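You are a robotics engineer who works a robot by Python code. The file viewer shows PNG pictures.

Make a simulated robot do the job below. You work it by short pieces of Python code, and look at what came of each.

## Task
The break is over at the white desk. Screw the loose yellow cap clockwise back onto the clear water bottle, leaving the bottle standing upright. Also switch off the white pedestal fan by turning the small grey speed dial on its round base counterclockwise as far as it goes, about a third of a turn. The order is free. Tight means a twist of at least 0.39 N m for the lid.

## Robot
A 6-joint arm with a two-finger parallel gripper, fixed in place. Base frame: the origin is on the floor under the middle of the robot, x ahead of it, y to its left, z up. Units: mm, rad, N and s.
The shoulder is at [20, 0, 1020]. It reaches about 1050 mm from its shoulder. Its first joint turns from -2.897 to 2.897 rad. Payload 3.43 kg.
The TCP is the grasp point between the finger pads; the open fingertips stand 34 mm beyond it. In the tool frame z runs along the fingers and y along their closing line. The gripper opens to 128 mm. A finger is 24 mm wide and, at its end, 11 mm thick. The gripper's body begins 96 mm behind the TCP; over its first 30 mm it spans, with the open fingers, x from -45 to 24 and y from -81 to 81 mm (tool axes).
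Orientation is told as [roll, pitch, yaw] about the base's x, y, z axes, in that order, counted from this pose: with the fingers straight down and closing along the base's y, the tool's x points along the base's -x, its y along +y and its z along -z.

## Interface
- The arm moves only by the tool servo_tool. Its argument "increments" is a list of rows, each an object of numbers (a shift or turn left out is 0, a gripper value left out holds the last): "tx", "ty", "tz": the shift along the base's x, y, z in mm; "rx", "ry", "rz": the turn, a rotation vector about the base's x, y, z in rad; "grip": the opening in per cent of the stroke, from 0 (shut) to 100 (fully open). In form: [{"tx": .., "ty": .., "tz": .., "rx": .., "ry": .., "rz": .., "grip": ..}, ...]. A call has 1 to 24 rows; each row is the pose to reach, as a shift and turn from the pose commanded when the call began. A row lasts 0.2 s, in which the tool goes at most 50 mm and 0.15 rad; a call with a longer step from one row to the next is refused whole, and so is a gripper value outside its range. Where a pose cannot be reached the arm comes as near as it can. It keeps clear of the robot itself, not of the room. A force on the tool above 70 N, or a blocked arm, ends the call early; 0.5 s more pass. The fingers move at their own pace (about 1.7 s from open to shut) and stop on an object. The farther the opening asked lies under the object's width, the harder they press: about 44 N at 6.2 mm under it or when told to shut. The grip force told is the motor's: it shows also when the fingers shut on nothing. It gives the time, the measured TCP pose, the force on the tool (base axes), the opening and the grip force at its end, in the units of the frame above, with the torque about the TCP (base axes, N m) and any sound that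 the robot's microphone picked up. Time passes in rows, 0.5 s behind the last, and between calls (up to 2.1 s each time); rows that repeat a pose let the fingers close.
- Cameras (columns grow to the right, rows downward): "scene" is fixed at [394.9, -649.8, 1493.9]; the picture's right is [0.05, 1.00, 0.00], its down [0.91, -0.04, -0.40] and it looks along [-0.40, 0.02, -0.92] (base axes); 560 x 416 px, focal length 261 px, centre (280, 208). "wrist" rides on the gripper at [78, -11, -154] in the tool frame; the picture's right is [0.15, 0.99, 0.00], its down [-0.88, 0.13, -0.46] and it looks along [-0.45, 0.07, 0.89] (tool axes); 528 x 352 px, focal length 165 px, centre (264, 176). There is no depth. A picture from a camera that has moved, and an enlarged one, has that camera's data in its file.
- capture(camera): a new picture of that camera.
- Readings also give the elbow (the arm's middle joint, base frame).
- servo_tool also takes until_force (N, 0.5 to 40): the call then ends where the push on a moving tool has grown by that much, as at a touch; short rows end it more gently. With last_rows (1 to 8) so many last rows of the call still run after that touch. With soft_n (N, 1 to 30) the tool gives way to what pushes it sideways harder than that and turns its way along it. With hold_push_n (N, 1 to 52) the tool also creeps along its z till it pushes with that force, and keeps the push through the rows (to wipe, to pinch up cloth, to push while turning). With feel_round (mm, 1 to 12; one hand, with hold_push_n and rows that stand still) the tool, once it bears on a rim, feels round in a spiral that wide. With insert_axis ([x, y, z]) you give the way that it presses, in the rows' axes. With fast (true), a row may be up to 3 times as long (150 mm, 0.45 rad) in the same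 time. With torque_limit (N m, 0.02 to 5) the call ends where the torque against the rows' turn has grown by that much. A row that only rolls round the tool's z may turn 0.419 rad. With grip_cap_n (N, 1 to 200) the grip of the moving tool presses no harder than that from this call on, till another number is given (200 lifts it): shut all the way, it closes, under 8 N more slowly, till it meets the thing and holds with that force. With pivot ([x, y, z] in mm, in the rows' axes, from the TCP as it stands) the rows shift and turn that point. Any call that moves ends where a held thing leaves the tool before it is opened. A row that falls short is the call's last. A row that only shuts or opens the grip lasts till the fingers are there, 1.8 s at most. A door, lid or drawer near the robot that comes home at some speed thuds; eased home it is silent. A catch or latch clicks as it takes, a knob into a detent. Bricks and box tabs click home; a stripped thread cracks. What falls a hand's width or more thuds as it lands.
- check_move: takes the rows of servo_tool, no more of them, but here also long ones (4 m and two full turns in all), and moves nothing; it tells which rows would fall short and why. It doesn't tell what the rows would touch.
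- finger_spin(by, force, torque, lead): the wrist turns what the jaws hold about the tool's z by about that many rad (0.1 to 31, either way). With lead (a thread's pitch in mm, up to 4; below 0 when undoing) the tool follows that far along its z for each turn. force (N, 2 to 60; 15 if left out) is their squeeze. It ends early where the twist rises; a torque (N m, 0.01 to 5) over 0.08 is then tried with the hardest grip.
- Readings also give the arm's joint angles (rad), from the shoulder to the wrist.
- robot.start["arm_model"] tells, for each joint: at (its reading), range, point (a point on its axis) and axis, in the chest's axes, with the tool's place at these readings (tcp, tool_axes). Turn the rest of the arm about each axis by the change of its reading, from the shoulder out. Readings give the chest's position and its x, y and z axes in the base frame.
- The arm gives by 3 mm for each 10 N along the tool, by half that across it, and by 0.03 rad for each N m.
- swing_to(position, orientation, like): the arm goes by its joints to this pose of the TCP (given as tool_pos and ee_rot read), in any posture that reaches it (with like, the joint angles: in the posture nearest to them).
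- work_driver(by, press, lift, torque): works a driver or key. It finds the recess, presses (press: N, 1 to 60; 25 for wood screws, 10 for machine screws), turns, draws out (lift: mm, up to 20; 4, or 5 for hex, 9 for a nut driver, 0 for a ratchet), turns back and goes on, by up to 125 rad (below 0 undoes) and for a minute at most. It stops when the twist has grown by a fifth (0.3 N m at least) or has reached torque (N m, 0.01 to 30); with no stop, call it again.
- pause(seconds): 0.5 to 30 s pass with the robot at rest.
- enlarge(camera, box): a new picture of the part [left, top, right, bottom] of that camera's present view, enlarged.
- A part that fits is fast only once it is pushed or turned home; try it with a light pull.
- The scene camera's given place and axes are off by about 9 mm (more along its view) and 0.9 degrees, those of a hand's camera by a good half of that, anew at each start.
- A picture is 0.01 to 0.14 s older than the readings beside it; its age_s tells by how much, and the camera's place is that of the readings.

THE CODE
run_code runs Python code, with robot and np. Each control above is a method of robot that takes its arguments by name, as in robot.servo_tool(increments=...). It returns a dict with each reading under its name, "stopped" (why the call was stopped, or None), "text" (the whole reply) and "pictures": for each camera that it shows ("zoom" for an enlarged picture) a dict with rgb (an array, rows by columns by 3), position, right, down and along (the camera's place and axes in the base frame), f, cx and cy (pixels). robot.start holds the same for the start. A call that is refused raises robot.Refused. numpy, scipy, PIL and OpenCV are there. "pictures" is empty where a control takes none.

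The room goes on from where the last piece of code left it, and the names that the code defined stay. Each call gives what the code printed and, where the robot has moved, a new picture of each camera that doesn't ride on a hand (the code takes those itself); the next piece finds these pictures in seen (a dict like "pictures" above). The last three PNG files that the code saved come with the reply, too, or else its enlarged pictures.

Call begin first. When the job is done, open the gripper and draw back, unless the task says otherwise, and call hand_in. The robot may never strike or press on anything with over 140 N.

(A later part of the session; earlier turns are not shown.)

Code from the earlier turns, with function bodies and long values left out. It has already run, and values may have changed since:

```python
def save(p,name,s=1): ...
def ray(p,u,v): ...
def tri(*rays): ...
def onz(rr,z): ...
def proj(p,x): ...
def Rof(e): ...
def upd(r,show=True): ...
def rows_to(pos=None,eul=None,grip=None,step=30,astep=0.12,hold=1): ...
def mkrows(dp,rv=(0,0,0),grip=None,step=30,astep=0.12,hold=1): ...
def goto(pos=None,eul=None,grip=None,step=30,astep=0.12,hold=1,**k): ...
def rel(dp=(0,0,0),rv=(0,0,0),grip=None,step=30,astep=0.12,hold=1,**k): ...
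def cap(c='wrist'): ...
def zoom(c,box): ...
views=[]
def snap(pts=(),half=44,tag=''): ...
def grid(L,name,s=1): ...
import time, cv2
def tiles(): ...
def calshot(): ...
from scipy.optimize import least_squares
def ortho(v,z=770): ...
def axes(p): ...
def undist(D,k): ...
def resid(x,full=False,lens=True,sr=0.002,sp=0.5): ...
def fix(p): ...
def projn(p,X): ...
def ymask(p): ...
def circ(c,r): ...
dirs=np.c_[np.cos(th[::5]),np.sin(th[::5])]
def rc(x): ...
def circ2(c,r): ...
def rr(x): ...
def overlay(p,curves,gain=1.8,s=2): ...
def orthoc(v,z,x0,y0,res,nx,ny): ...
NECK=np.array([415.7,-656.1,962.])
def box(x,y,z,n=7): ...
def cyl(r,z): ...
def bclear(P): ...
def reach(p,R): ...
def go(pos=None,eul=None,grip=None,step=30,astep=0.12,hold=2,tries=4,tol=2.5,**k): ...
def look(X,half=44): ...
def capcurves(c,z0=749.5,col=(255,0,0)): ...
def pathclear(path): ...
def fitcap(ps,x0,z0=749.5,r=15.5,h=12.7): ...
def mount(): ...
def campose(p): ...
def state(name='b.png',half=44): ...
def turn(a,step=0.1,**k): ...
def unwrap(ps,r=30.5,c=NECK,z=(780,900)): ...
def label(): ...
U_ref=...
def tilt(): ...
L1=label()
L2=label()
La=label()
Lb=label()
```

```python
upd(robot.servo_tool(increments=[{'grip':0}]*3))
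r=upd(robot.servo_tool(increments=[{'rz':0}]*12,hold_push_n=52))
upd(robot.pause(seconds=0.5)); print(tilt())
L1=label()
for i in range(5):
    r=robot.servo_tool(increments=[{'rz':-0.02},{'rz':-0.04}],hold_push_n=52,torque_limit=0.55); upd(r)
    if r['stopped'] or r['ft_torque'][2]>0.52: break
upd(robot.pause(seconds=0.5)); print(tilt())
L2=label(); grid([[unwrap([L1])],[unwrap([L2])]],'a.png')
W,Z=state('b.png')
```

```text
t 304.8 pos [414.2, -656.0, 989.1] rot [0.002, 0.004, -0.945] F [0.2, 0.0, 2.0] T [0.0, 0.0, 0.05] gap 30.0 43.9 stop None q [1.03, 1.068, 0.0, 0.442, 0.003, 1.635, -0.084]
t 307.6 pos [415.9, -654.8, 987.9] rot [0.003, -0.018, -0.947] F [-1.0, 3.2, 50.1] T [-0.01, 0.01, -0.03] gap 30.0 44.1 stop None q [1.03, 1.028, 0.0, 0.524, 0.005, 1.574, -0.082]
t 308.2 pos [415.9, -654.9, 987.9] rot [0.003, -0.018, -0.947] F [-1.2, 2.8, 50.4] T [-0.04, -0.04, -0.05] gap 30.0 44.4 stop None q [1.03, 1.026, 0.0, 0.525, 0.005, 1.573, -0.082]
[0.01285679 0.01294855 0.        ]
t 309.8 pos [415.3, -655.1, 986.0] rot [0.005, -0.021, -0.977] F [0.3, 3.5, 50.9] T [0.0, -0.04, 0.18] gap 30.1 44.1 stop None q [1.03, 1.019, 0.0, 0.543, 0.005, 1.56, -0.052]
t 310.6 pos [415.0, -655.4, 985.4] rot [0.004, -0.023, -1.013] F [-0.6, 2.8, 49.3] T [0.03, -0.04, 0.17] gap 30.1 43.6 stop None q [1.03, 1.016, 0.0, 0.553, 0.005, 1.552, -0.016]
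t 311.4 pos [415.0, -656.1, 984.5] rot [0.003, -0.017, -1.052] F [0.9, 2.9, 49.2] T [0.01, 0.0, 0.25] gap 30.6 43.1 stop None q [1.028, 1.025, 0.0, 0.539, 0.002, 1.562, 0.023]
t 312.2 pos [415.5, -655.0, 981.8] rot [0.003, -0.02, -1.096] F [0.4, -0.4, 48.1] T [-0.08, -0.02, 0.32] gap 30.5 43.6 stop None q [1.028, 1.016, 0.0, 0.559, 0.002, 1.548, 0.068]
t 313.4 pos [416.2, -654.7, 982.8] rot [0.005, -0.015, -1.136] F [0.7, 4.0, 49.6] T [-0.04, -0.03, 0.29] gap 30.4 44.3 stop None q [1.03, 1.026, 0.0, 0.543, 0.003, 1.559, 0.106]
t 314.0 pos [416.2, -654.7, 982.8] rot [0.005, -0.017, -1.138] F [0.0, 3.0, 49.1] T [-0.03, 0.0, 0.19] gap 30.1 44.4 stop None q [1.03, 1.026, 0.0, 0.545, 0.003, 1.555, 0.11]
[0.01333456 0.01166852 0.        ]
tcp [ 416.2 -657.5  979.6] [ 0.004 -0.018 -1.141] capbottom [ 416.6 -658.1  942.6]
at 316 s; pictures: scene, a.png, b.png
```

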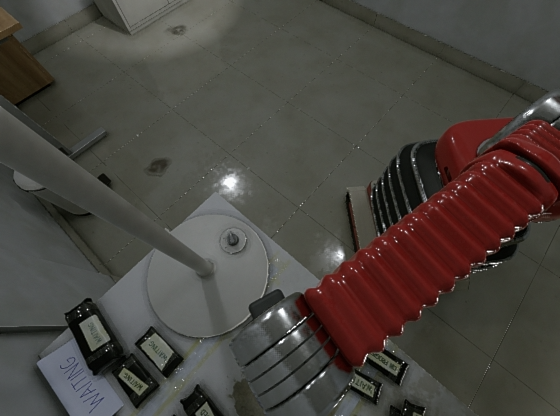

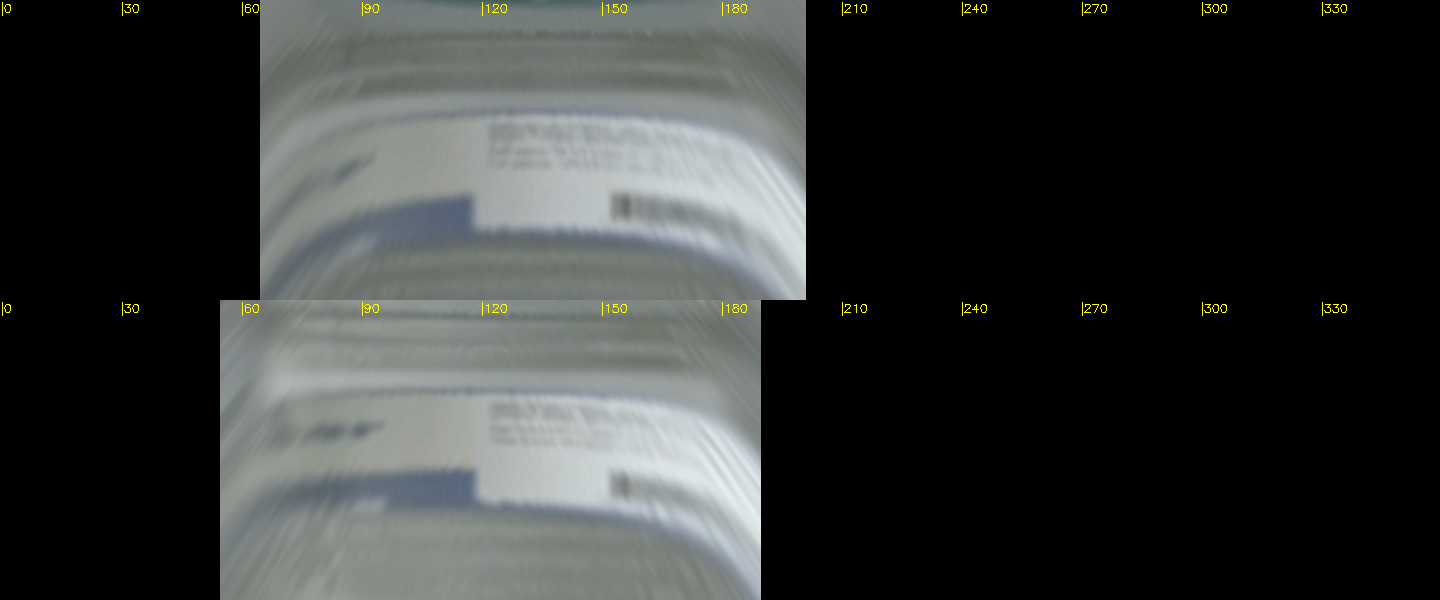

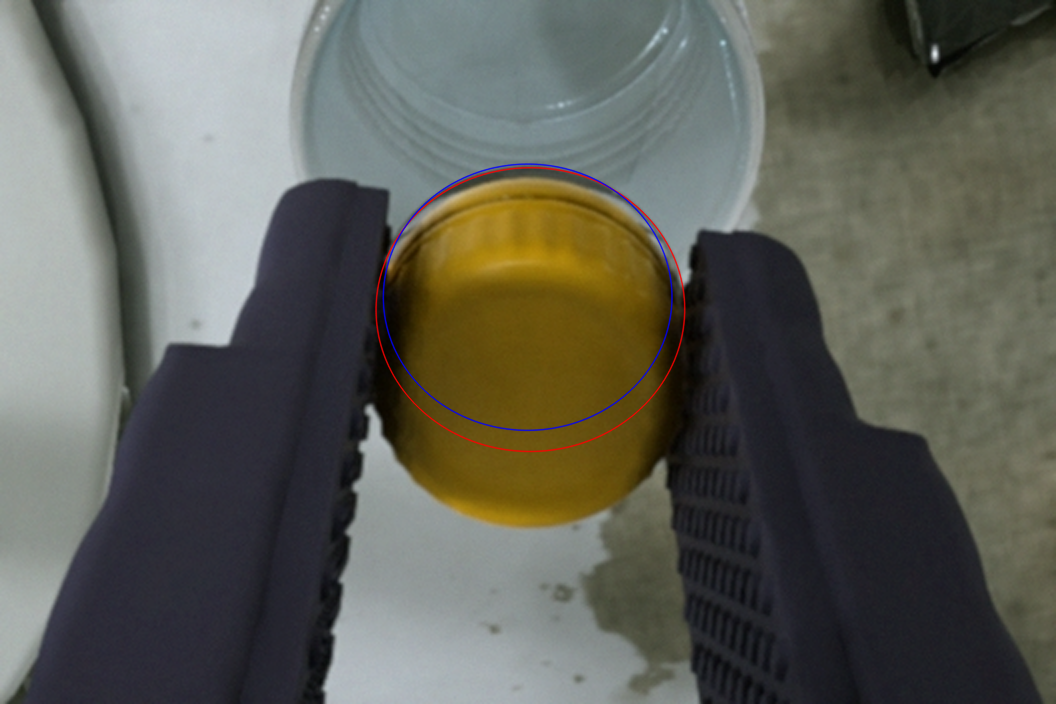

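```python
upd(robot.servo_tool(increments=[{'rz':0}]*12,hold_push_n=1))
upd(robot.servo_tool(increments=[{'grip':38}]*3))
rel([0,0,10],step=4)
go(np.array([416.0,-656.2,1003.5]),[0,0,-1.1],step=4,hold=3,tol=1.2,tries=2); print(tilt())
W,Z=look(NECK)
def topfit(Z):
    # cap + ring silhouette: centre from left/right and lower edges
    m=ymask(Z); m=cv2.morphologyEx(m,cv2.MORPH_CLOSE,np.ones((5,5),np.uint8)); n,lab,stt,cen=cv2.connectedComponentsWithStats(m)
    k=1+np.argmax(stt[1:,4]); yy,xx=np.nonzero(lab==k); s_=((np.c_[xx,yy]+0.5)@dirs.T).max(0)+0.3
    f=lambda x:(projn(Z,np.r_[circ([x[0],x[1],947],x[2]),circ([x[0],x[1],963],x[2]),circ([x[0],x[1],964.5],x[2]-1.5)])@dirs.T).max(0)-s_
    s=least_squares(f,[416,-656,15.2],loss='soft_l1'); return s.x.round(2),np.abs(s.fun).mean().round(2)
c,e=topfit(Z); print(c,e,campose(cap())[0])
save(overlay(Z,[(circ2([c[0],c[1],947],15.3),(255,0,0)),(circ2([c[0],c[1],964.5],13.8),(0,0,255))]),'b.png')
```

```text
t 320.4 pos [416.6, -654.9, 982.6] rot [0.001, 0.001, -1.146] F [1.2, -0.7, 2.1] T [-0.21, -0.1, 0.01] gap 30.1 44.1 stop None q [1.028, 1.052, 0.0, 0.49, 0.002, 1.597, 0.117]
t 321.9 pos [416.1, -656.2, 979.5] rot [0.003, 0.001, -1.146] F [-0.5, -0.1, -0.6] T [0.0, -0.03, 0.0] gap 48.0 0.1 stop None q [1.03, 1.049, 0.0, 0.499, 0.003, 1.593, 0.117]
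t 323.2 pos [416.0, -655.0, 990.8] rot [0.003, 0.001, -1.146] F [0.5, -0.1, -0.2] T [-0.04, 0.0, -0.01] gap 48.0 0.1 stop None q [1.03, 1.056, 0.0, 0.463, 0.003, 1.623, 0.117]
t 325.8 pos [416.0, -655.4, 1003.3] rot [0.003, -0.003, -1.096] F [0.3, 0.8, -0.2] T [0.0, -0.01, -0.02] gap 48.0 0.0 stop None q [1.03, 1.084, 0.0, 0.375, 0.002, 1.682, 0.068]
[0.00129667 0.00403962 0.        ]
[ 415.86 -657.27   15.15] 0.51 [ 414.63005765 -656.15986276 1002.55715426]
at 327 s; pictures: scene, b.png
```

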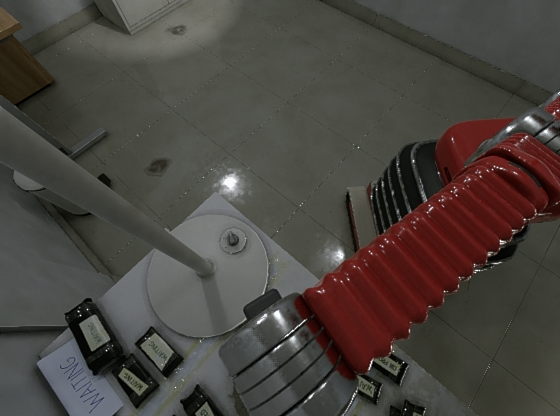

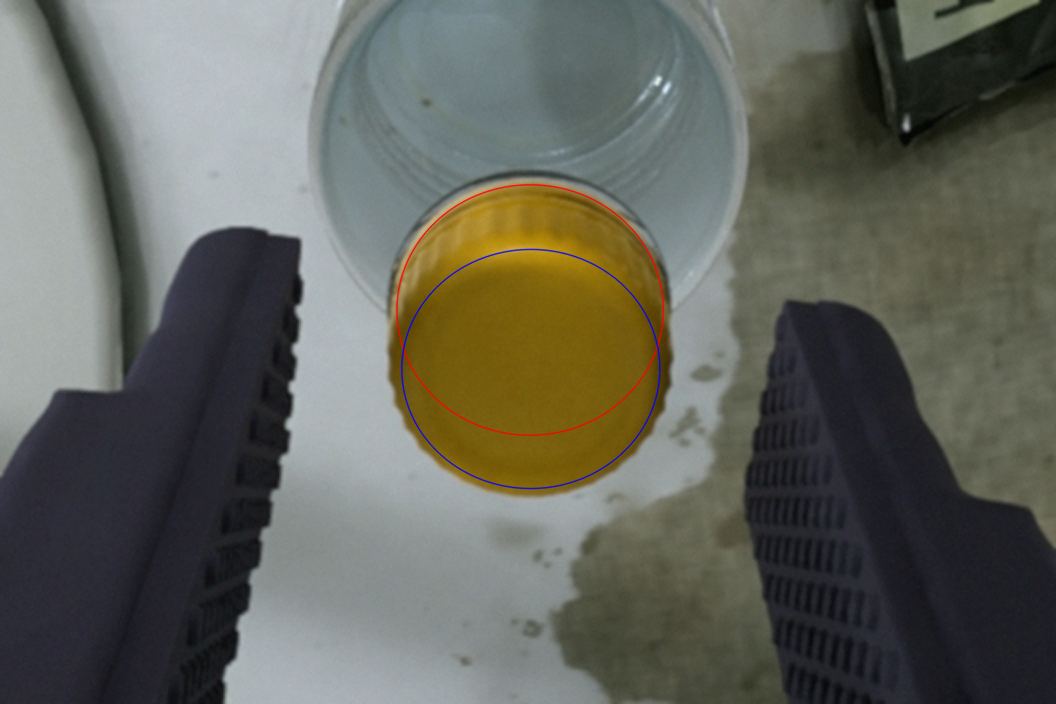

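```python
upd(robot.servo_tool(increments=[{'grip':13}]*3))
rel([1.0,-0.9,0],rv=tilt(),hold=2)
r=rel([0,0,-8],step=0.6,hold=0,until_force=3)
upd(robot.pause(seconds=0.5)); print(tilt(),campose(cap())[0])
W,Z=look(NECK); save(overlay(Z,[(circ2([c[0],c[1],947],15.3),(255,0,0)),(circ2([c[0],c[1],964.5],13.8),(0,0,255))]),'b.png')
```

```text
t 330.2 pos [416.3, -655.5, 1003.5] rot [0.003, -0.003, -1.096] F [1.2, -0.4, -0.2] T [-0.03, -0.02, -0.01] gap 16.4 0.0 stop None q [1.028, 1.087, 0.0, 0.367, 0.002, 1.688, 0.068]
t 331.3 pos [416.3, -655.5, 1002.8] rot [-0.006, 0.004, -1.095] F [0.1, -0.4, 0.4] T [0.02, -0.01, -0.03] gap 16.4 0.2 stop None q [1.025, 1.124, 0.0, 0.297, -0.005, 1.726, 0.07]
t 333.7 pos [416.2, -655.9, 1000.9] rot [-0.006, 0.002, -1.095] F [-0.5, 0.3, 1.3] T [-0.03, 0.0, -0.03] gap 16.4 0.1 stop stopped in row 8: the force on the tool changed by as much as was asked; the commanded pose now lies on the row's line, as far along as the tool got q [1.025, 1.108, 0.0, 0.333, -0.005, 1.705, 0.07]
t 334.4 pos [416.2, -655.9, 1000.9] rot [-0.006, 0.002, -1.095] F [-0.1, 0.1, 2.4] T [0.01, -0.05, 0.01] gap 16.4 0.0 stop None q [1.025, 1.108, 0.0, 0.333, -0.005, 1.705, 0.07]
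[ 0.00097044 -0.00624961  0.        ] [ 417.04252313 -655.118971   1000.70499916]
at 335 s; pictures: scene, b.png
```

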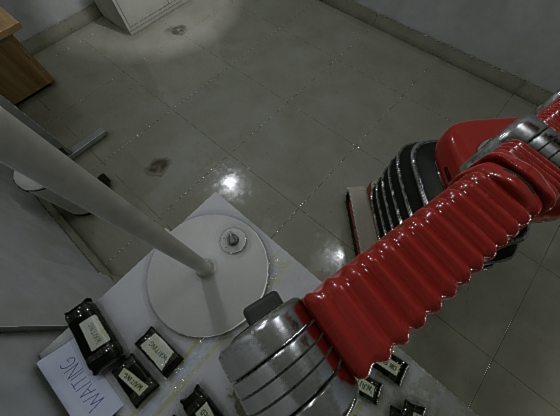

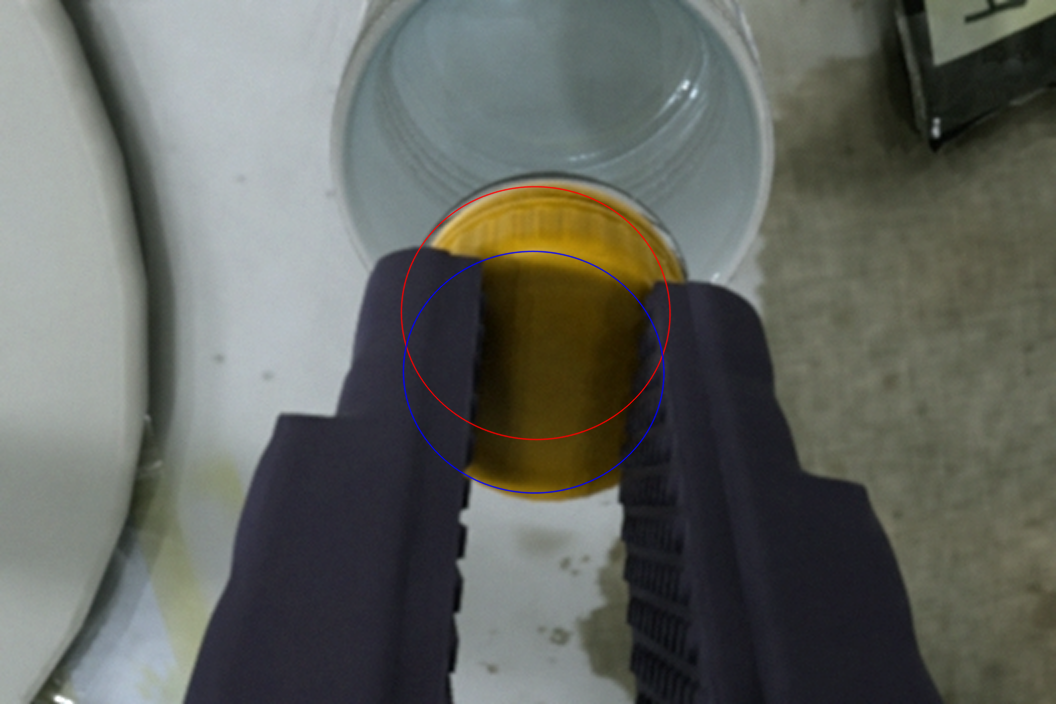

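```python
def press(N,rv=(0,0,0),n=8):
    rows=[dict(rx=rv[0]*min(1,(i+1)/4),ry=rv[1]*min(1,(i+1)/4),rz=0) for i in range(n)]
    r=upd(robot.servo_tool(increments=rows,hold_push_n=N,pivot=[0,0,-34])); print('   tilt',tilt().round(4)); return r
r=press(20,[0.006,0.001,0])
r=press(36,np.array([0.005,0.005,0])+0.5*tilt())
if max(abs(np.array(r['contact_force'][:2])))<5:
    r=press(52,np.array([0.005,0.005,0])+0.5*tilt())
upd(robot.pause(seconds=1))
W,Z=look(NECK); save(overlay(Z,[]),'b.png')
```

```text
t 339.0 pos [415.8, -655.6, 1000.6] rot [-0.005, -0.004, -1.097] F [0.3, -1.2, 21.1] T [0.06, -0.03, -0.02] gap 16.4 0.1 stop None q [1.025, 1.075, 0.0, 0.398, -0.005, 1.665, 0.07]
   tilt [ 0.0058 -0.0026  0.    ]
t 341.2 pos [416.3, -656.1, 1000.9] rot [0.001, 0.001, -1.097] F [0.3, -0.5, 38.5] T [-0.02, 0.03, 0.0] gap 16.4 1.0 stop None q [1.028, 1.1, 0.0, 0.353, 0.0, 1.691, 0.068]
   tilt [-0.0013  0.0004  0.    ]
t 343.2 pos [416.2, -655.8, 1000.8] rot [-0.002, 0.0, -1.095] F [0.4, -2.0, 53.7] T [0.02, -0.01, 0.04] gap 16.4 0.2 stop None q [1.026, 1.086, 0.0, 0.38, -0.002, 1.676, 0.07]
   tilt [ 0.0009 -0.0018  0.    ]
t 344.4 pos [416.3, -655.8, 1000.8] rot [-0.002, 0.0, -1.095] F [-0.3, -0.8, 53.1] T [0.01, 0.02, 0.02] gap 16.4 0.3 stop None q [1.026, 1.087, 0.0, 0.379, -0.002, 1.676, 0.07]
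at 345 s; pictures: scene, b.png
```

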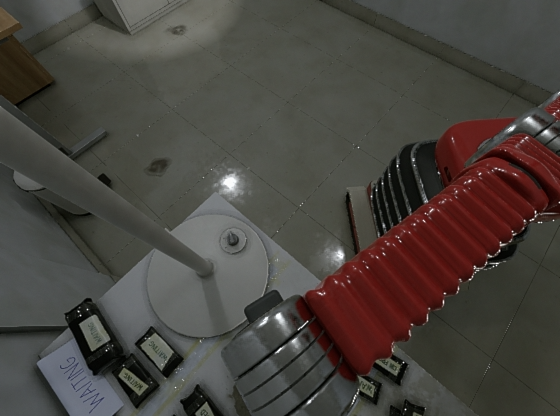

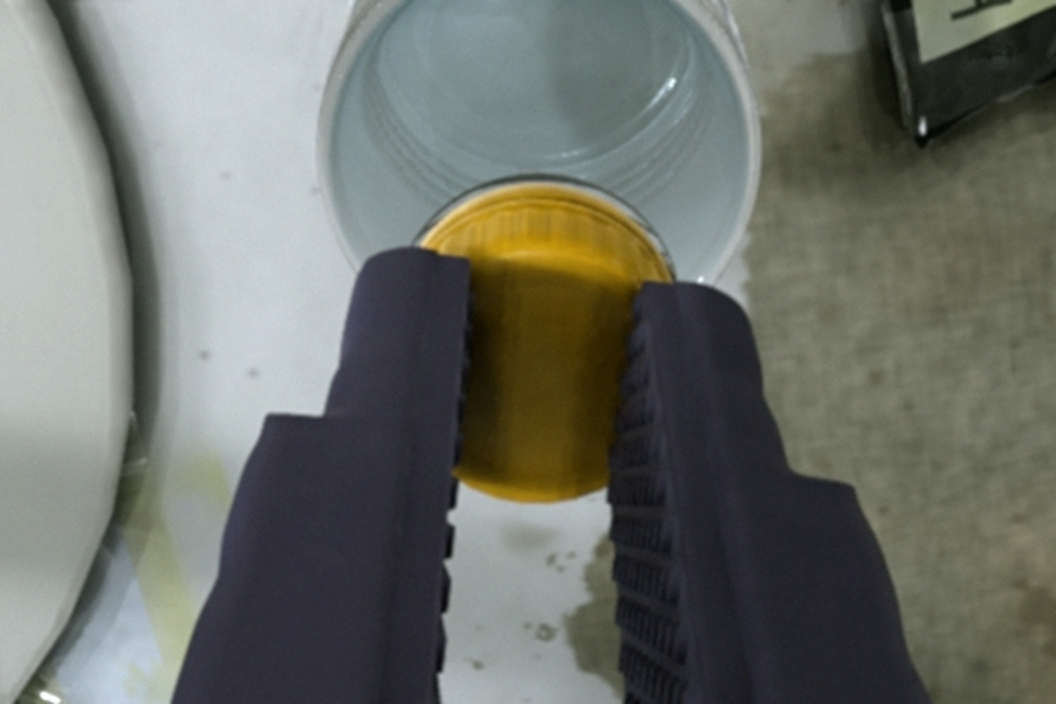

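```python
r=upd(robot.servo_tool(increments=[dict(tz=-1.5,rx=0.0015,ry=0.0015),dict(tz=-3,rx=0.003,ry=0.003),dict(tz=-3,rx=0.003,ry=0.003)]))
upd(robot.pause(seconds=0.5))
L1=label()
if not r['stopped']:
  for i in range(4):
    r=robot.servo_tool(increments=[{'rz':-0.02},{'rz':-0.04}],torque_limit=0.6); upd(r)
    if r['stopped'] or r['ft_torque'][2]>0.52: break
for i in range(3): upd(robot.pause(seconds=0.5))
print(tilt())
L2=label(); grid([[unwrap([L1])],[unwrap([L2])]],'a.png')
W,Z=look(NECK); save(overlay(Z,[]),'b.png')
```

```text
t 347.6 pos [416.3, -656.0, 1000.8] rot [-0.002, 0.001, -1.096] F [0.3, -2.1, 59.2] T [-0.02, -0.07, 0.0] gap 16.4 0.4 stop None q [1.026, 1.101, 0.0, 0.351, 0.0, 1.693, 0.068]
t 348.3 pos [416.3, -655.9, 1000.8] rot [-0.003, 0.001, -1.096] F [0.6, -0.8, 58.0] T [-0.01, -0.03, 0.02] gap 16.4 0.0 stop None q [1.026, 1.101, 0.0, 0.349, -0.002, 1.693, 0.068]
t 349.8 pos [416.5, -655.9, 1000.8] rot [-0.003, 0.005, -1.125] F [1.2, -2.3, 56.5] T [-0.05, -0.12, 0.37] gap 16.5 0.2 stop None q [1.026, 1.115, 0.0, 0.325, -0.003, 1.707, 0.098]
t 350.6 pos [416.5, -655.8, 1000.8] rot [-0.003, 0.002, -1.159] F [0.5, -1.8, 58.9] T [-0.04, -0.06, 0.45] gap 16.5 0.2 stop None q [1.026, 1.112, 0.0, 0.33, -0.003, 1.703, 0.133]
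t 351.7 pos [416.4, -656.0, 1000.8] rot [-0.003, 0.002, -1.2] F [0.2, -1.3, 57.4] T [-0.15, -0.1, 0.39] gap 16.5 0.2 stop None q [1.026, 1.11, 0.0, 0.333, 0.0, 1.703, 0.175]
t 352.5 pos [416.1, -655.8, 1000.7] rot [-0.001, -0.002, -1.24] F [0.9, -0.3, 59.2] T [0.02, -0.12, 0.44] gap 16.6 0.6 stop None q [1.026, 1.093, 0.0, 0.368, -0.002, 1.682, 0.211]
t 353.1 pos [416.0, -655.8, 1000.7] rot [-0.001, 0.0, -1.242] F [2.9, -0.9, 58.3] T [-0.07, -0.09, 0.35] gap 16.6 1.0 stop None q [1.026, 1.093, 0.0, 0.367, -0.002, 1.682, 0.215]
t 353.8 pos [416.0, -655.8, 1000.7] rot [-0.001, 0.0, -1.244] F [1.4, -0.5, 58.7] T [-0.01, -0.14, 0.26] gap 16.6 0.8 stop None q [1.026, 1.093, 0.0, 0.367, -0.002, 1.682, 0.218]
t 354.5 pos [416.0, -655.8, 1000.7] rot [0.001, 0.001, -1.245] F [1.4, -1.8, 58.5] T [-0.03, -0.09, 0.23] gap 16.6 0.9 stop None q [1.026, 1.093, 0.0, 0.367, -0.002, 1.682, 0.22]
[-0.00126746  0.00062733  0.        ]
at 356 s; pictures: scene, a.png, b.png
```

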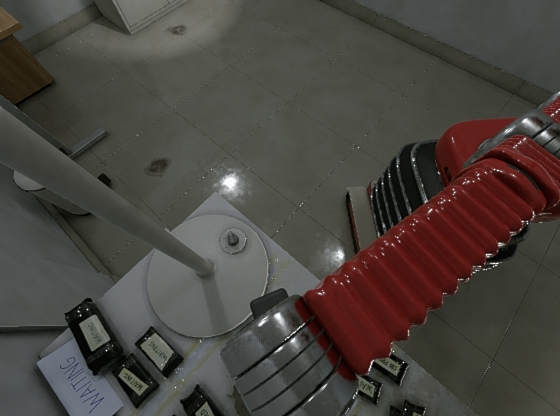

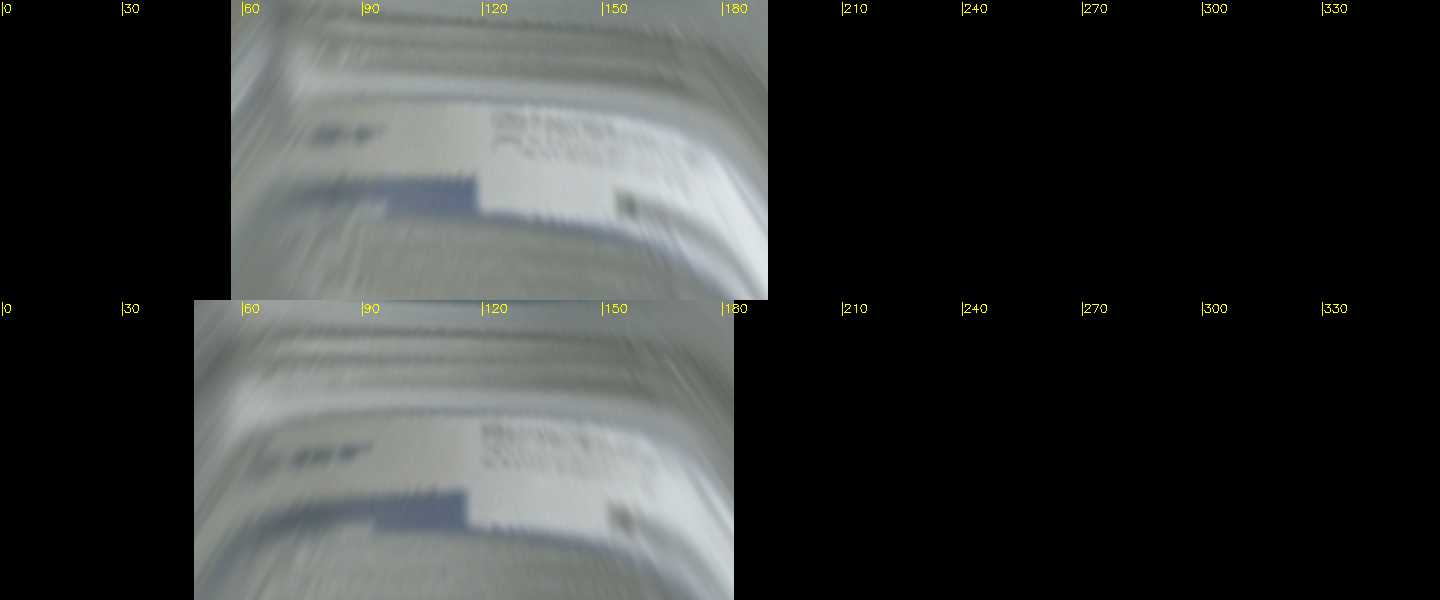

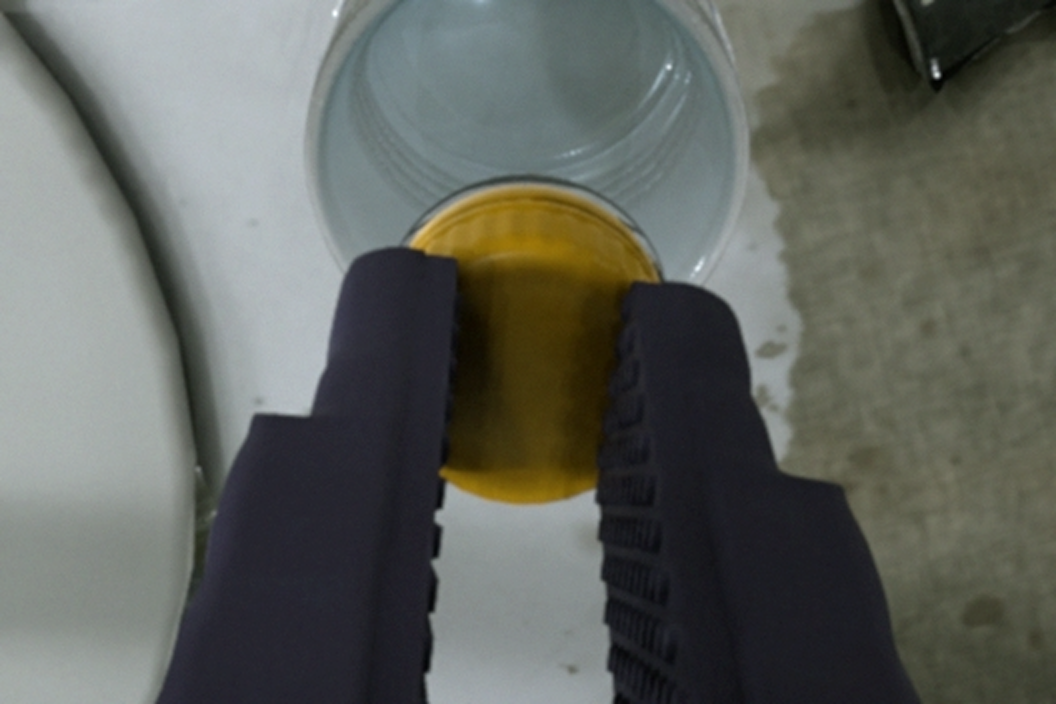

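```python
r=upd(robot.servo_tool(increments=[dict(tz=-1.5,rx=0.001,ry=0.001),dict(tz=-3,rx=0.002,ry=0.002),dict(tz=-3,rx=0.002,ry=0.002)]))
r=upd(robot.pause(seconds=0.5))
if r['contact_force'][2]<64.5:
    r=upd(robot.servo_tool(increments=[dict(tz=-0.8)]*2)); r=upd(robot.pause(seconds=0.5))
L1=label()
for i in range(5):
    r=robot.servo_tool(increments=[{'rz':-0.025},{'rz':-0.05}],torque_limit=0.6); upd(r)
    if r['stopped'] or r['ft_torque'][2]>0.58: break
print(tilt())
L2=label(); grid([[unwrap([L1])],[unwrap([L2])]],'a.png')
W,Z=look(NECK); save(overlay(Z,[]),'b.png')
```

```text
t 358.7 pos [416.1, -655.7, 1000.7] rot [-0.002, 0.0, -1.251] F [0.4, -0.2, 63.2] T [-0.01, -0.1, 0.08] gap 16.6 0.3 stop None q [1.026, 1.093, 0.0, 0.368, -0.002, 1.682, 0.225]
t 359.4 pos [416.1, -655.7, 1000.7] rot [-0.002, 0.0, -1.251] F [0.8, -1.2, 62.7] T [-0.02, -0.06, 0.04] gap 16.6 0.9 stop None q [1.026, 1.093, 0.0, 0.368, -0.002, 1.682, 0.225]
t 360.0 pos [415.8, -655.7, 1000.7] rot [-0.002, -0.002, -1.251] F [1.3, -2.1, 62.8] T [-0.02, -0.12, 0.04] gap 16.6 0.5 stop None q [1.026, 1.086, 0.0, 0.382, -0.002, 1.674, 0.225]
t 360.7 pos [415.8, -655.7, 1000.7] rot [0.0, -0.002, -1.253] F [1.7, -0.9, 63.4] T [-0.03, -0.12, 0.05] gap 16.6 0.9 stop None q [1.026, 1.086, 0.0, 0.382, -0.002, 1.674, 0.225]
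t 362.0 pos [416.1, -655.9, 1000.7] rot [-0.002, 0.004, -1.286] F [0.1, -1.8, 65.1] T [-0.04, -0.02, 0.52] gap 16.6 0.9 stop None q [1.028, 1.105, 0.0, 0.346, 0.002, 1.696, 0.258]
t 362.8 pos [415.9, -655.8, 1000.7] rot [0.0, 0.003, -1.335] F [-0.6, -1.9, 64.5] T [-0.05, -0.03, 0.54] gap 16.6 0.5 stop None q [1.028, 1.108, 0.0, 0.337, 0.002, 1.702, 0.309]
t 363.8 pos [414.9, -655.0, 1000.7] rot [0.004, 0.006, -1.386] F [0.7, -0.6, 63.8] T [-0.07, -0.01, 0.51] gap 16.6 0.6 stop None q [1.028, 1.105, 0.0, 0.346, 0.003, 1.696, 0.358]
t 364.6 pos [414.7, -655.0, 1000.6] rot [0.008, 0.005, -1.435] F [-0.8, -0.6, 64.5] T [-0.07, 0.13, 0.53] gap 16.6 0.6 stop None q [1.03, 1.1, 0.0, 0.356, 0.007, 1.689, 0.405]
t 365.4 pos [414.4, -655.1, 1000.6] rot [0.01, 0.006, -1.486] F [0.5, 1.0, 66.8] T [0.0, 0.09, 0.54] gap 16.6 0.5 stop None q [1.031, 1.1, 0.0, 0.356, 0.01, 1.689, 0.454]
[-0.00682504  0.00945576  0.        ]
at 367 s; pictures: scene, a.png, b.png
```

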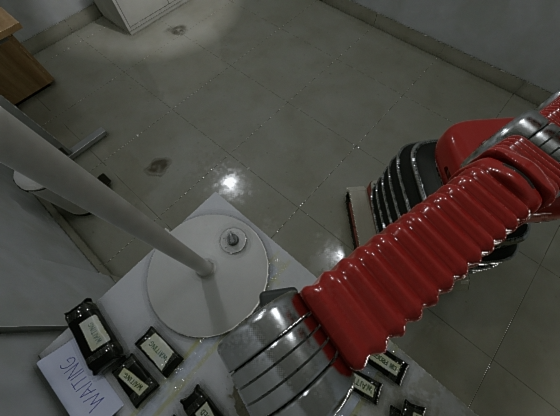

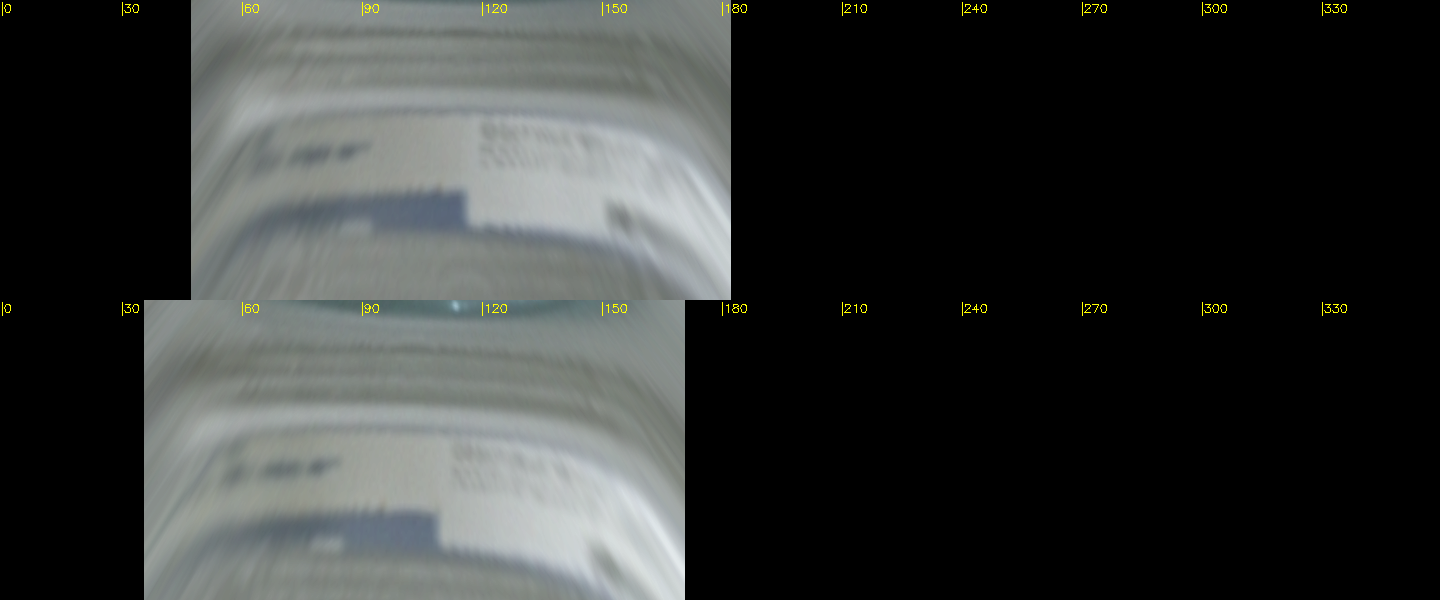

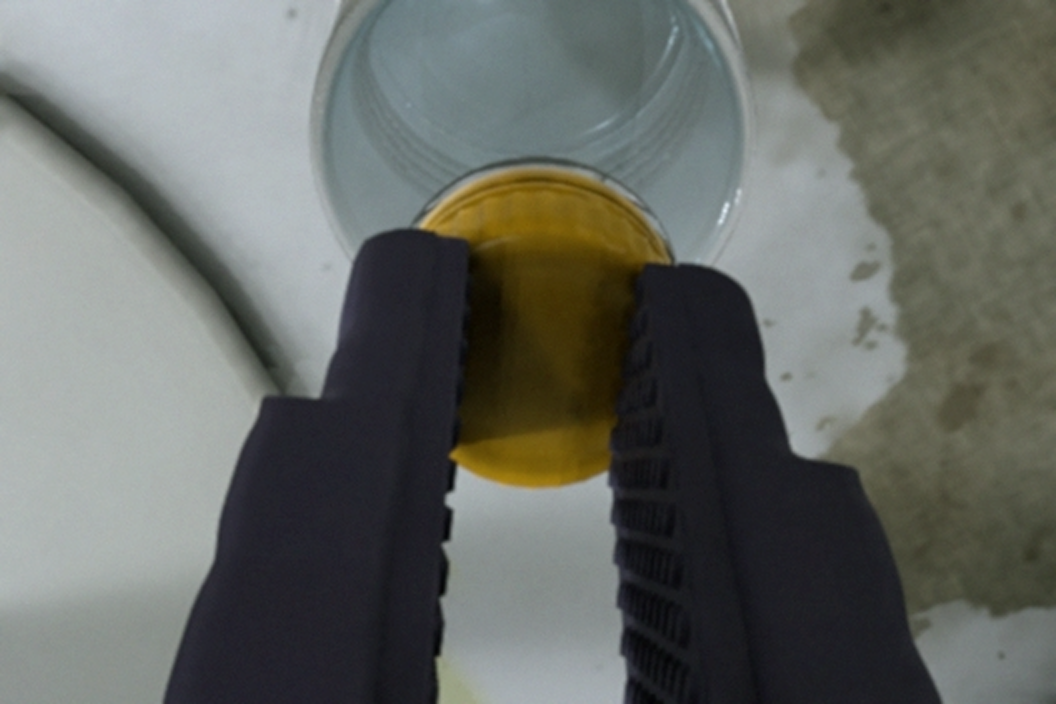

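```python
r=press(40,np.array([-0.008,-0.007,0])+0.5*tilt())
r=press(20,np.array([-0.007,-0.005,0])+0.5*tilt())
r=press(2,np.array([-0.006,-0.003,0])+0.5*tilt())
rel([0,0,6],step=1.5)
go(np.array([385.,-605,1020]),[0,0,-1.48],step=12,tol=4)
go(np.array([290.,-590,1060]),[0,-0.3,0],grip=100,tol=4)
go(np.array([280.,-600,960]),[0,-0.9,0],hold=3,tol=4)
W,Z=look([416,-656,955]); Zl=look([416,-656,840],66)[1]
grid([[fix(views[0]['Z'][0]),Z]],'a.png',1.5); save(W,'b.png',2)
grid([[U_ref],[unwrap([Zl])]],'c.png')
```

```text
t 371.1 pos [415.1, -655.2, 1000.8] rot [-0.001, 0.007, -1.506] F [-1.9, 1.5, 37.2] T [0.03, 0.09, 0.11] gap 16.4 0.8 stop None q [1.028, 1.115, 0.0, 0.323, 0.003, 1.71, 0.476]
   tilt [-0.0069 -0.0015 -0.    ]
t 373.1 pos [415.6, -655.7, 999.7] rot [0.003, 0.006, -1.505] F [-1.1, 1.8, 18.9] T [0.01, 0.11, -0.02] gap 16.1 1.0 stop None q [1.03, 1.1, 0.0, 0.353, 0.007, 1.693, 0.475]
   tilt [-0.0062  0.0026  0.    ]
t 375.1 pos [416.0, -655.8, 999.9] rot [0.0, 0.003, -1.503] F [0.3, -0.3, 0.1] T [0.01, 0.0, 0.0] gap 16.2 0.0 stop None q [1.028, 1.091, 0.0, 0.367, 0.002, 1.684, 0.476]
   tilt [-0.003  -0.0002 -0.    ]
t 376.4 pos [416.2, -656.4, 1006.0] rot [0.001, 0.001, -1.503] F [-0.6, 0.4, -0.3] T [-0.04, -0.01, 0.01] gap 16.2 0.1 stop None q [1.028, 1.114, 0.0, 0.311, 0.002, 1.717, 0.476]
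t 378.3 pos [384.8, -605.4, 1019.4] rot [0.0, 0.001, -1.486] F [-1.0, -0.1, -1.0] T [-0.04, -0.01, 0.02] gap 16.2 0.1 stop None q [1.03, 0.757, 0.0, 0.937, 0.002, 1.447, 0.457]
t 381.5 pos [289.1, -590.5, 1062.1] rot [-0.002, -0.304, 0.004] F [-0.1, -0.3, -0.1] T [0.0, 0.01, 0.04] gap 128.1 0.0 stop None q [1.251, 0.483, 0.0, 1.314, 0.302, 1.258, -1.335]
t 383.3 pos [281.3, -599.8, 957.6] rot [-0.005, -0.895, 0.006] F [0.0, 0.4, -0.3] T [-0.01, 0.05, -0.03] gap 128.1 0.0 stop None q [1.461, 0.602, 0.0, 1.614, 1.047, 1.112, -2.058]
at 384 s; pictures: scene, a.png, b.png, c.png
```

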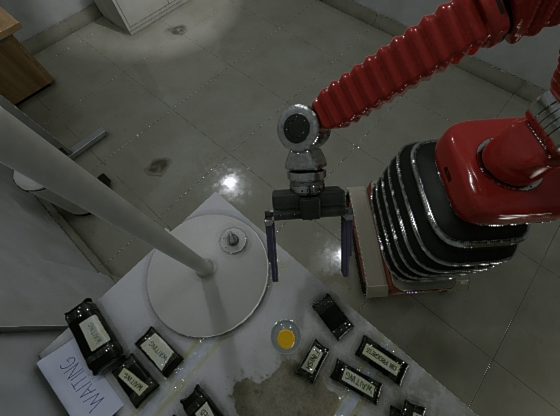

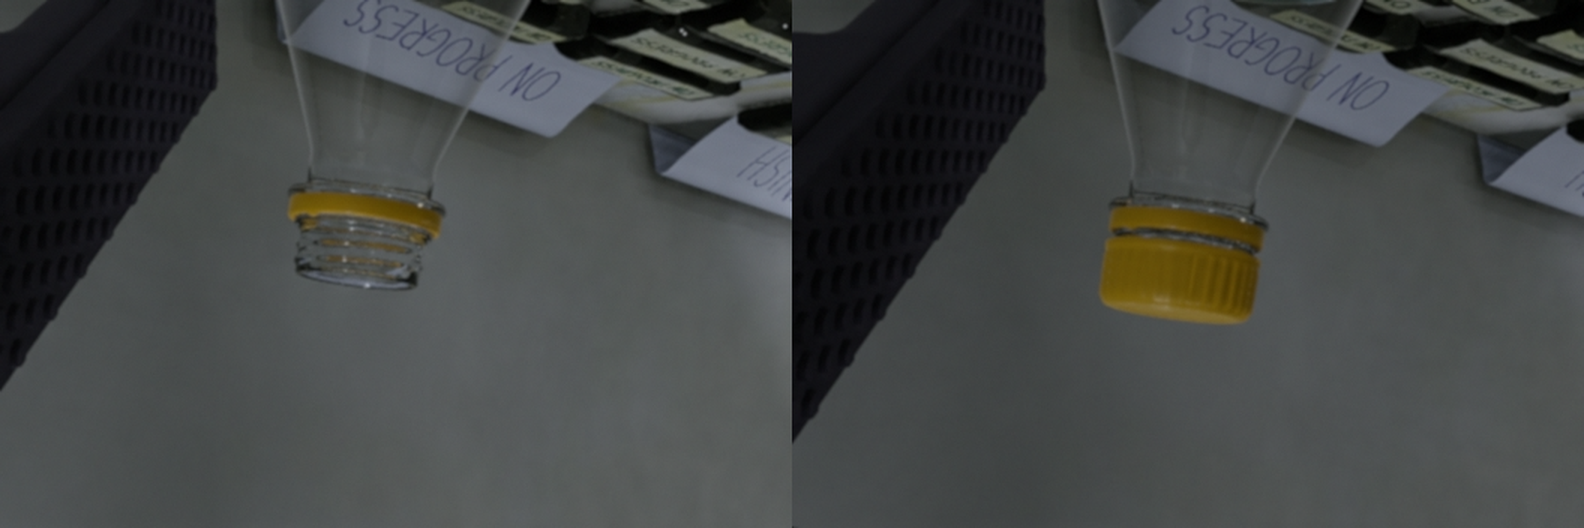

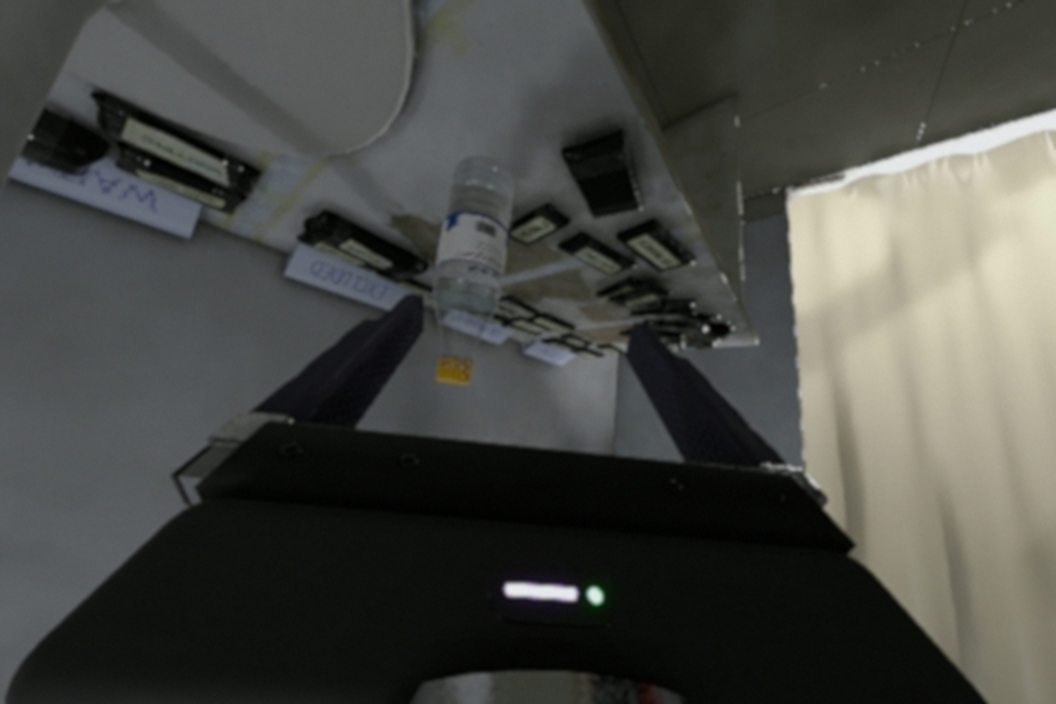

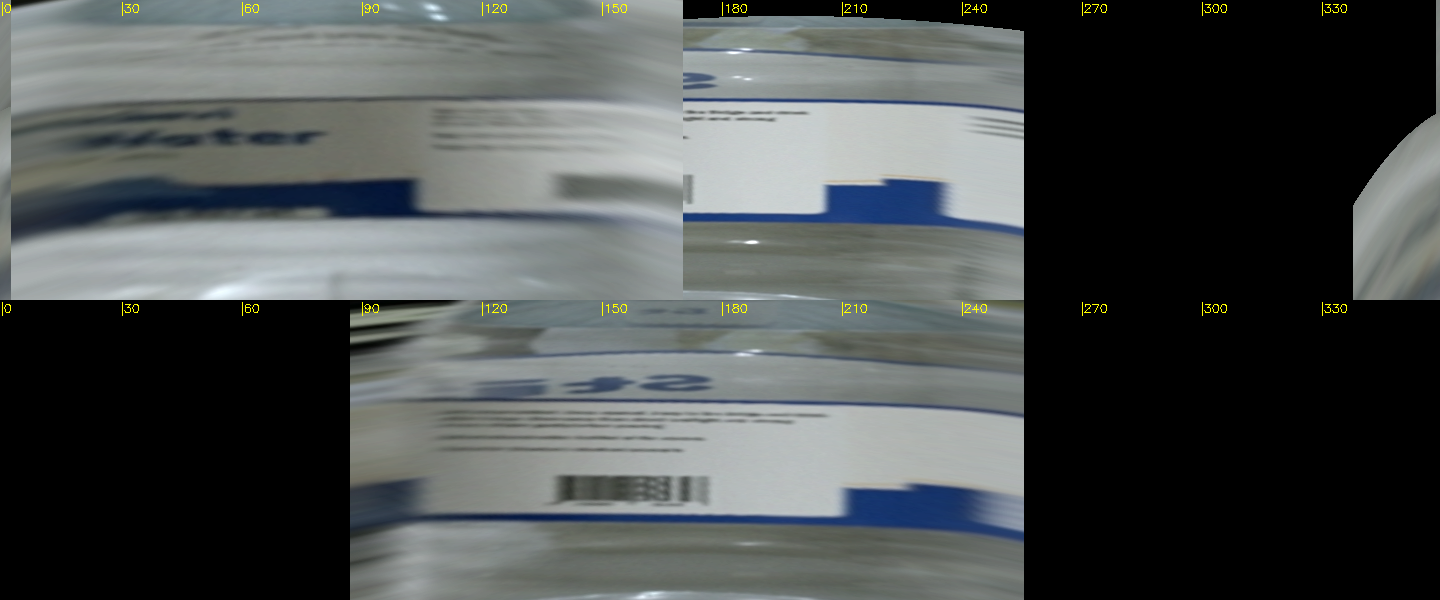

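```python
go(np.array([310.,-530,1000]),[0,-0.7,-0.6],tol=4)
tgt=np.array([416.,-540,950]); e=[0,-1.0,-1.57]
print(robot.check_move(increments=rows_to(tgt,e))['text'], pathclear([(tgt,e)]))
go(tgt,e,hold=3,tol=4)
W,Z=look([416,-656,955],30)
cur=[(circ2([415.7,-656.3,z],15.2),(255,0,0)) for z in (951,953,966.5)]
grid([[overlay(Z,[],1.6)],[overlay(Z,cur,1.6)]],'a.png')
```

```text
t 388.0 pos [310.0, -529.7, 1001.6] rot [0.01, -0.706, -0.609] F [-0.6, -0.3, -0.5] T [-0.01, -0.03, 0.0] gap 128.1 0.2 stop None q [1.229, 0.202, 0.0, 2.009, 0.909, 0.508, -1.344]
every row is in reach [62]
t 390.8 pos [417.0, -539.0, 948.9] rot [-0.005, -0.994, -1.57] F [1.0, -0.4, 0.6] T [-0.01, 0.0, -0.03] gap 128.1 0.0 stop None q [0.691, 0.466, 0.0, 1.937, 1.527, -0.705, -0.932]
at 391 s; pictures: scene, a.png
```

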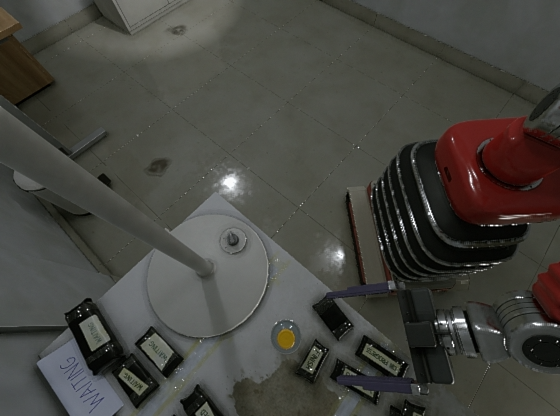

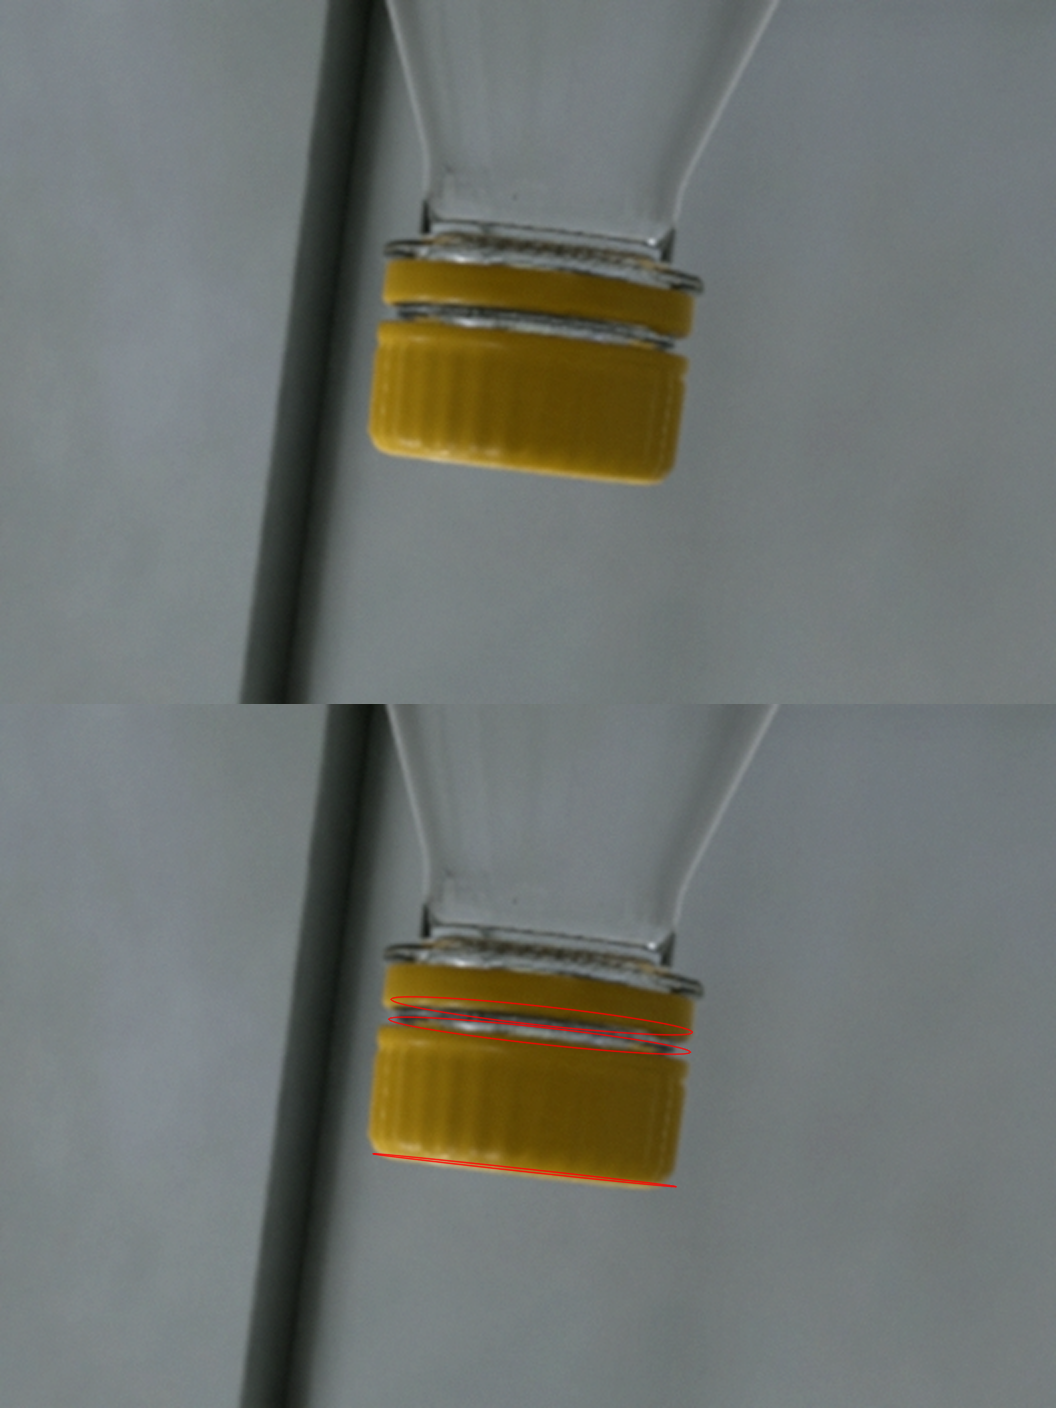

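```python
go(np.array([310.,-530,1000]),[0,-0.7,-0.6],tol=4)
go(np.array([240.,-570,1000]),[0,0,-0.6],grip=35,tol=4)
DIAL=np.array([172.,-782,795])
dv=[]
for p,e in (([190,-680,900],[0,0,-1.0]),([120,-700,880],[0,0,-0.3]),([215,-670,870],[0,-0.3,-1.9])):
    r=go(np.array(p,float),e,hold=3,tol=4)
    if r['stopped']: break
    W,Z=look(DIAL,50); dv.append((W,Z))
grid([[overlay(d[1],[],1.5,1.5)] for d in dv],'a.png'); grid([[d[0]] for d in dv],'b.png',1.5)
```

```text
t 395.9 pos [309.2, -531.8, 1001.3] rot [-0.001, -0.701, -0.593] F [0.6, -0.4, -0.2] T [0.03, -0.01, 0.02] gap 128.1 0.0 stop None q [1.232, 0.204, 0.0, 2.005, 0.901, 0.51, -1.347]
t 398.5 pos [240.8, -569.1, 997.5] rot [-0.004, -0.004, -0.605] F [0.2, -0.1, -0.9] T [0.02, -0.02, -0.03] gap 44.9 0.0 stop None q [1.199, 0.478, 0.0, 1.454, -0.002, 1.204, -0.593]
t 400.5 pos [189.3, -678.0, 901.4] rot [0.001, 0.0, -0.995] F [-0.6, 0.0, 0.2] T [-0.04, -0.01, 0.01] gap 44.9 0.0 stop None q [1.328, 0.798, 0.0, 1.164, 0.002, 1.183, -0.333]
t 403.0 pos [120.3, -701.7, 880.8] rot [-0.001, -0.003, -0.299] F [-0.4, 0.5, 0.6] T [0.01, -0.01, 0.0] gap 44.9 0.0 stop None q [1.429, 0.841, 0.0, 1.136, 0.002, 1.162, -1.131]
t 407.1 pos [214.8, -670.5, 869.6] rot [0.006, -0.296, -1.9] F [-0.2, -0.5, 0.0] T [0.0, 0.02, 0.03] gap 44.9 0.1 stop None q [1.223, 0.688, 0.0, 1.477, -0.262, 0.757, 0.846]
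at 408 s; pictures: scene, a.png, b.png
```

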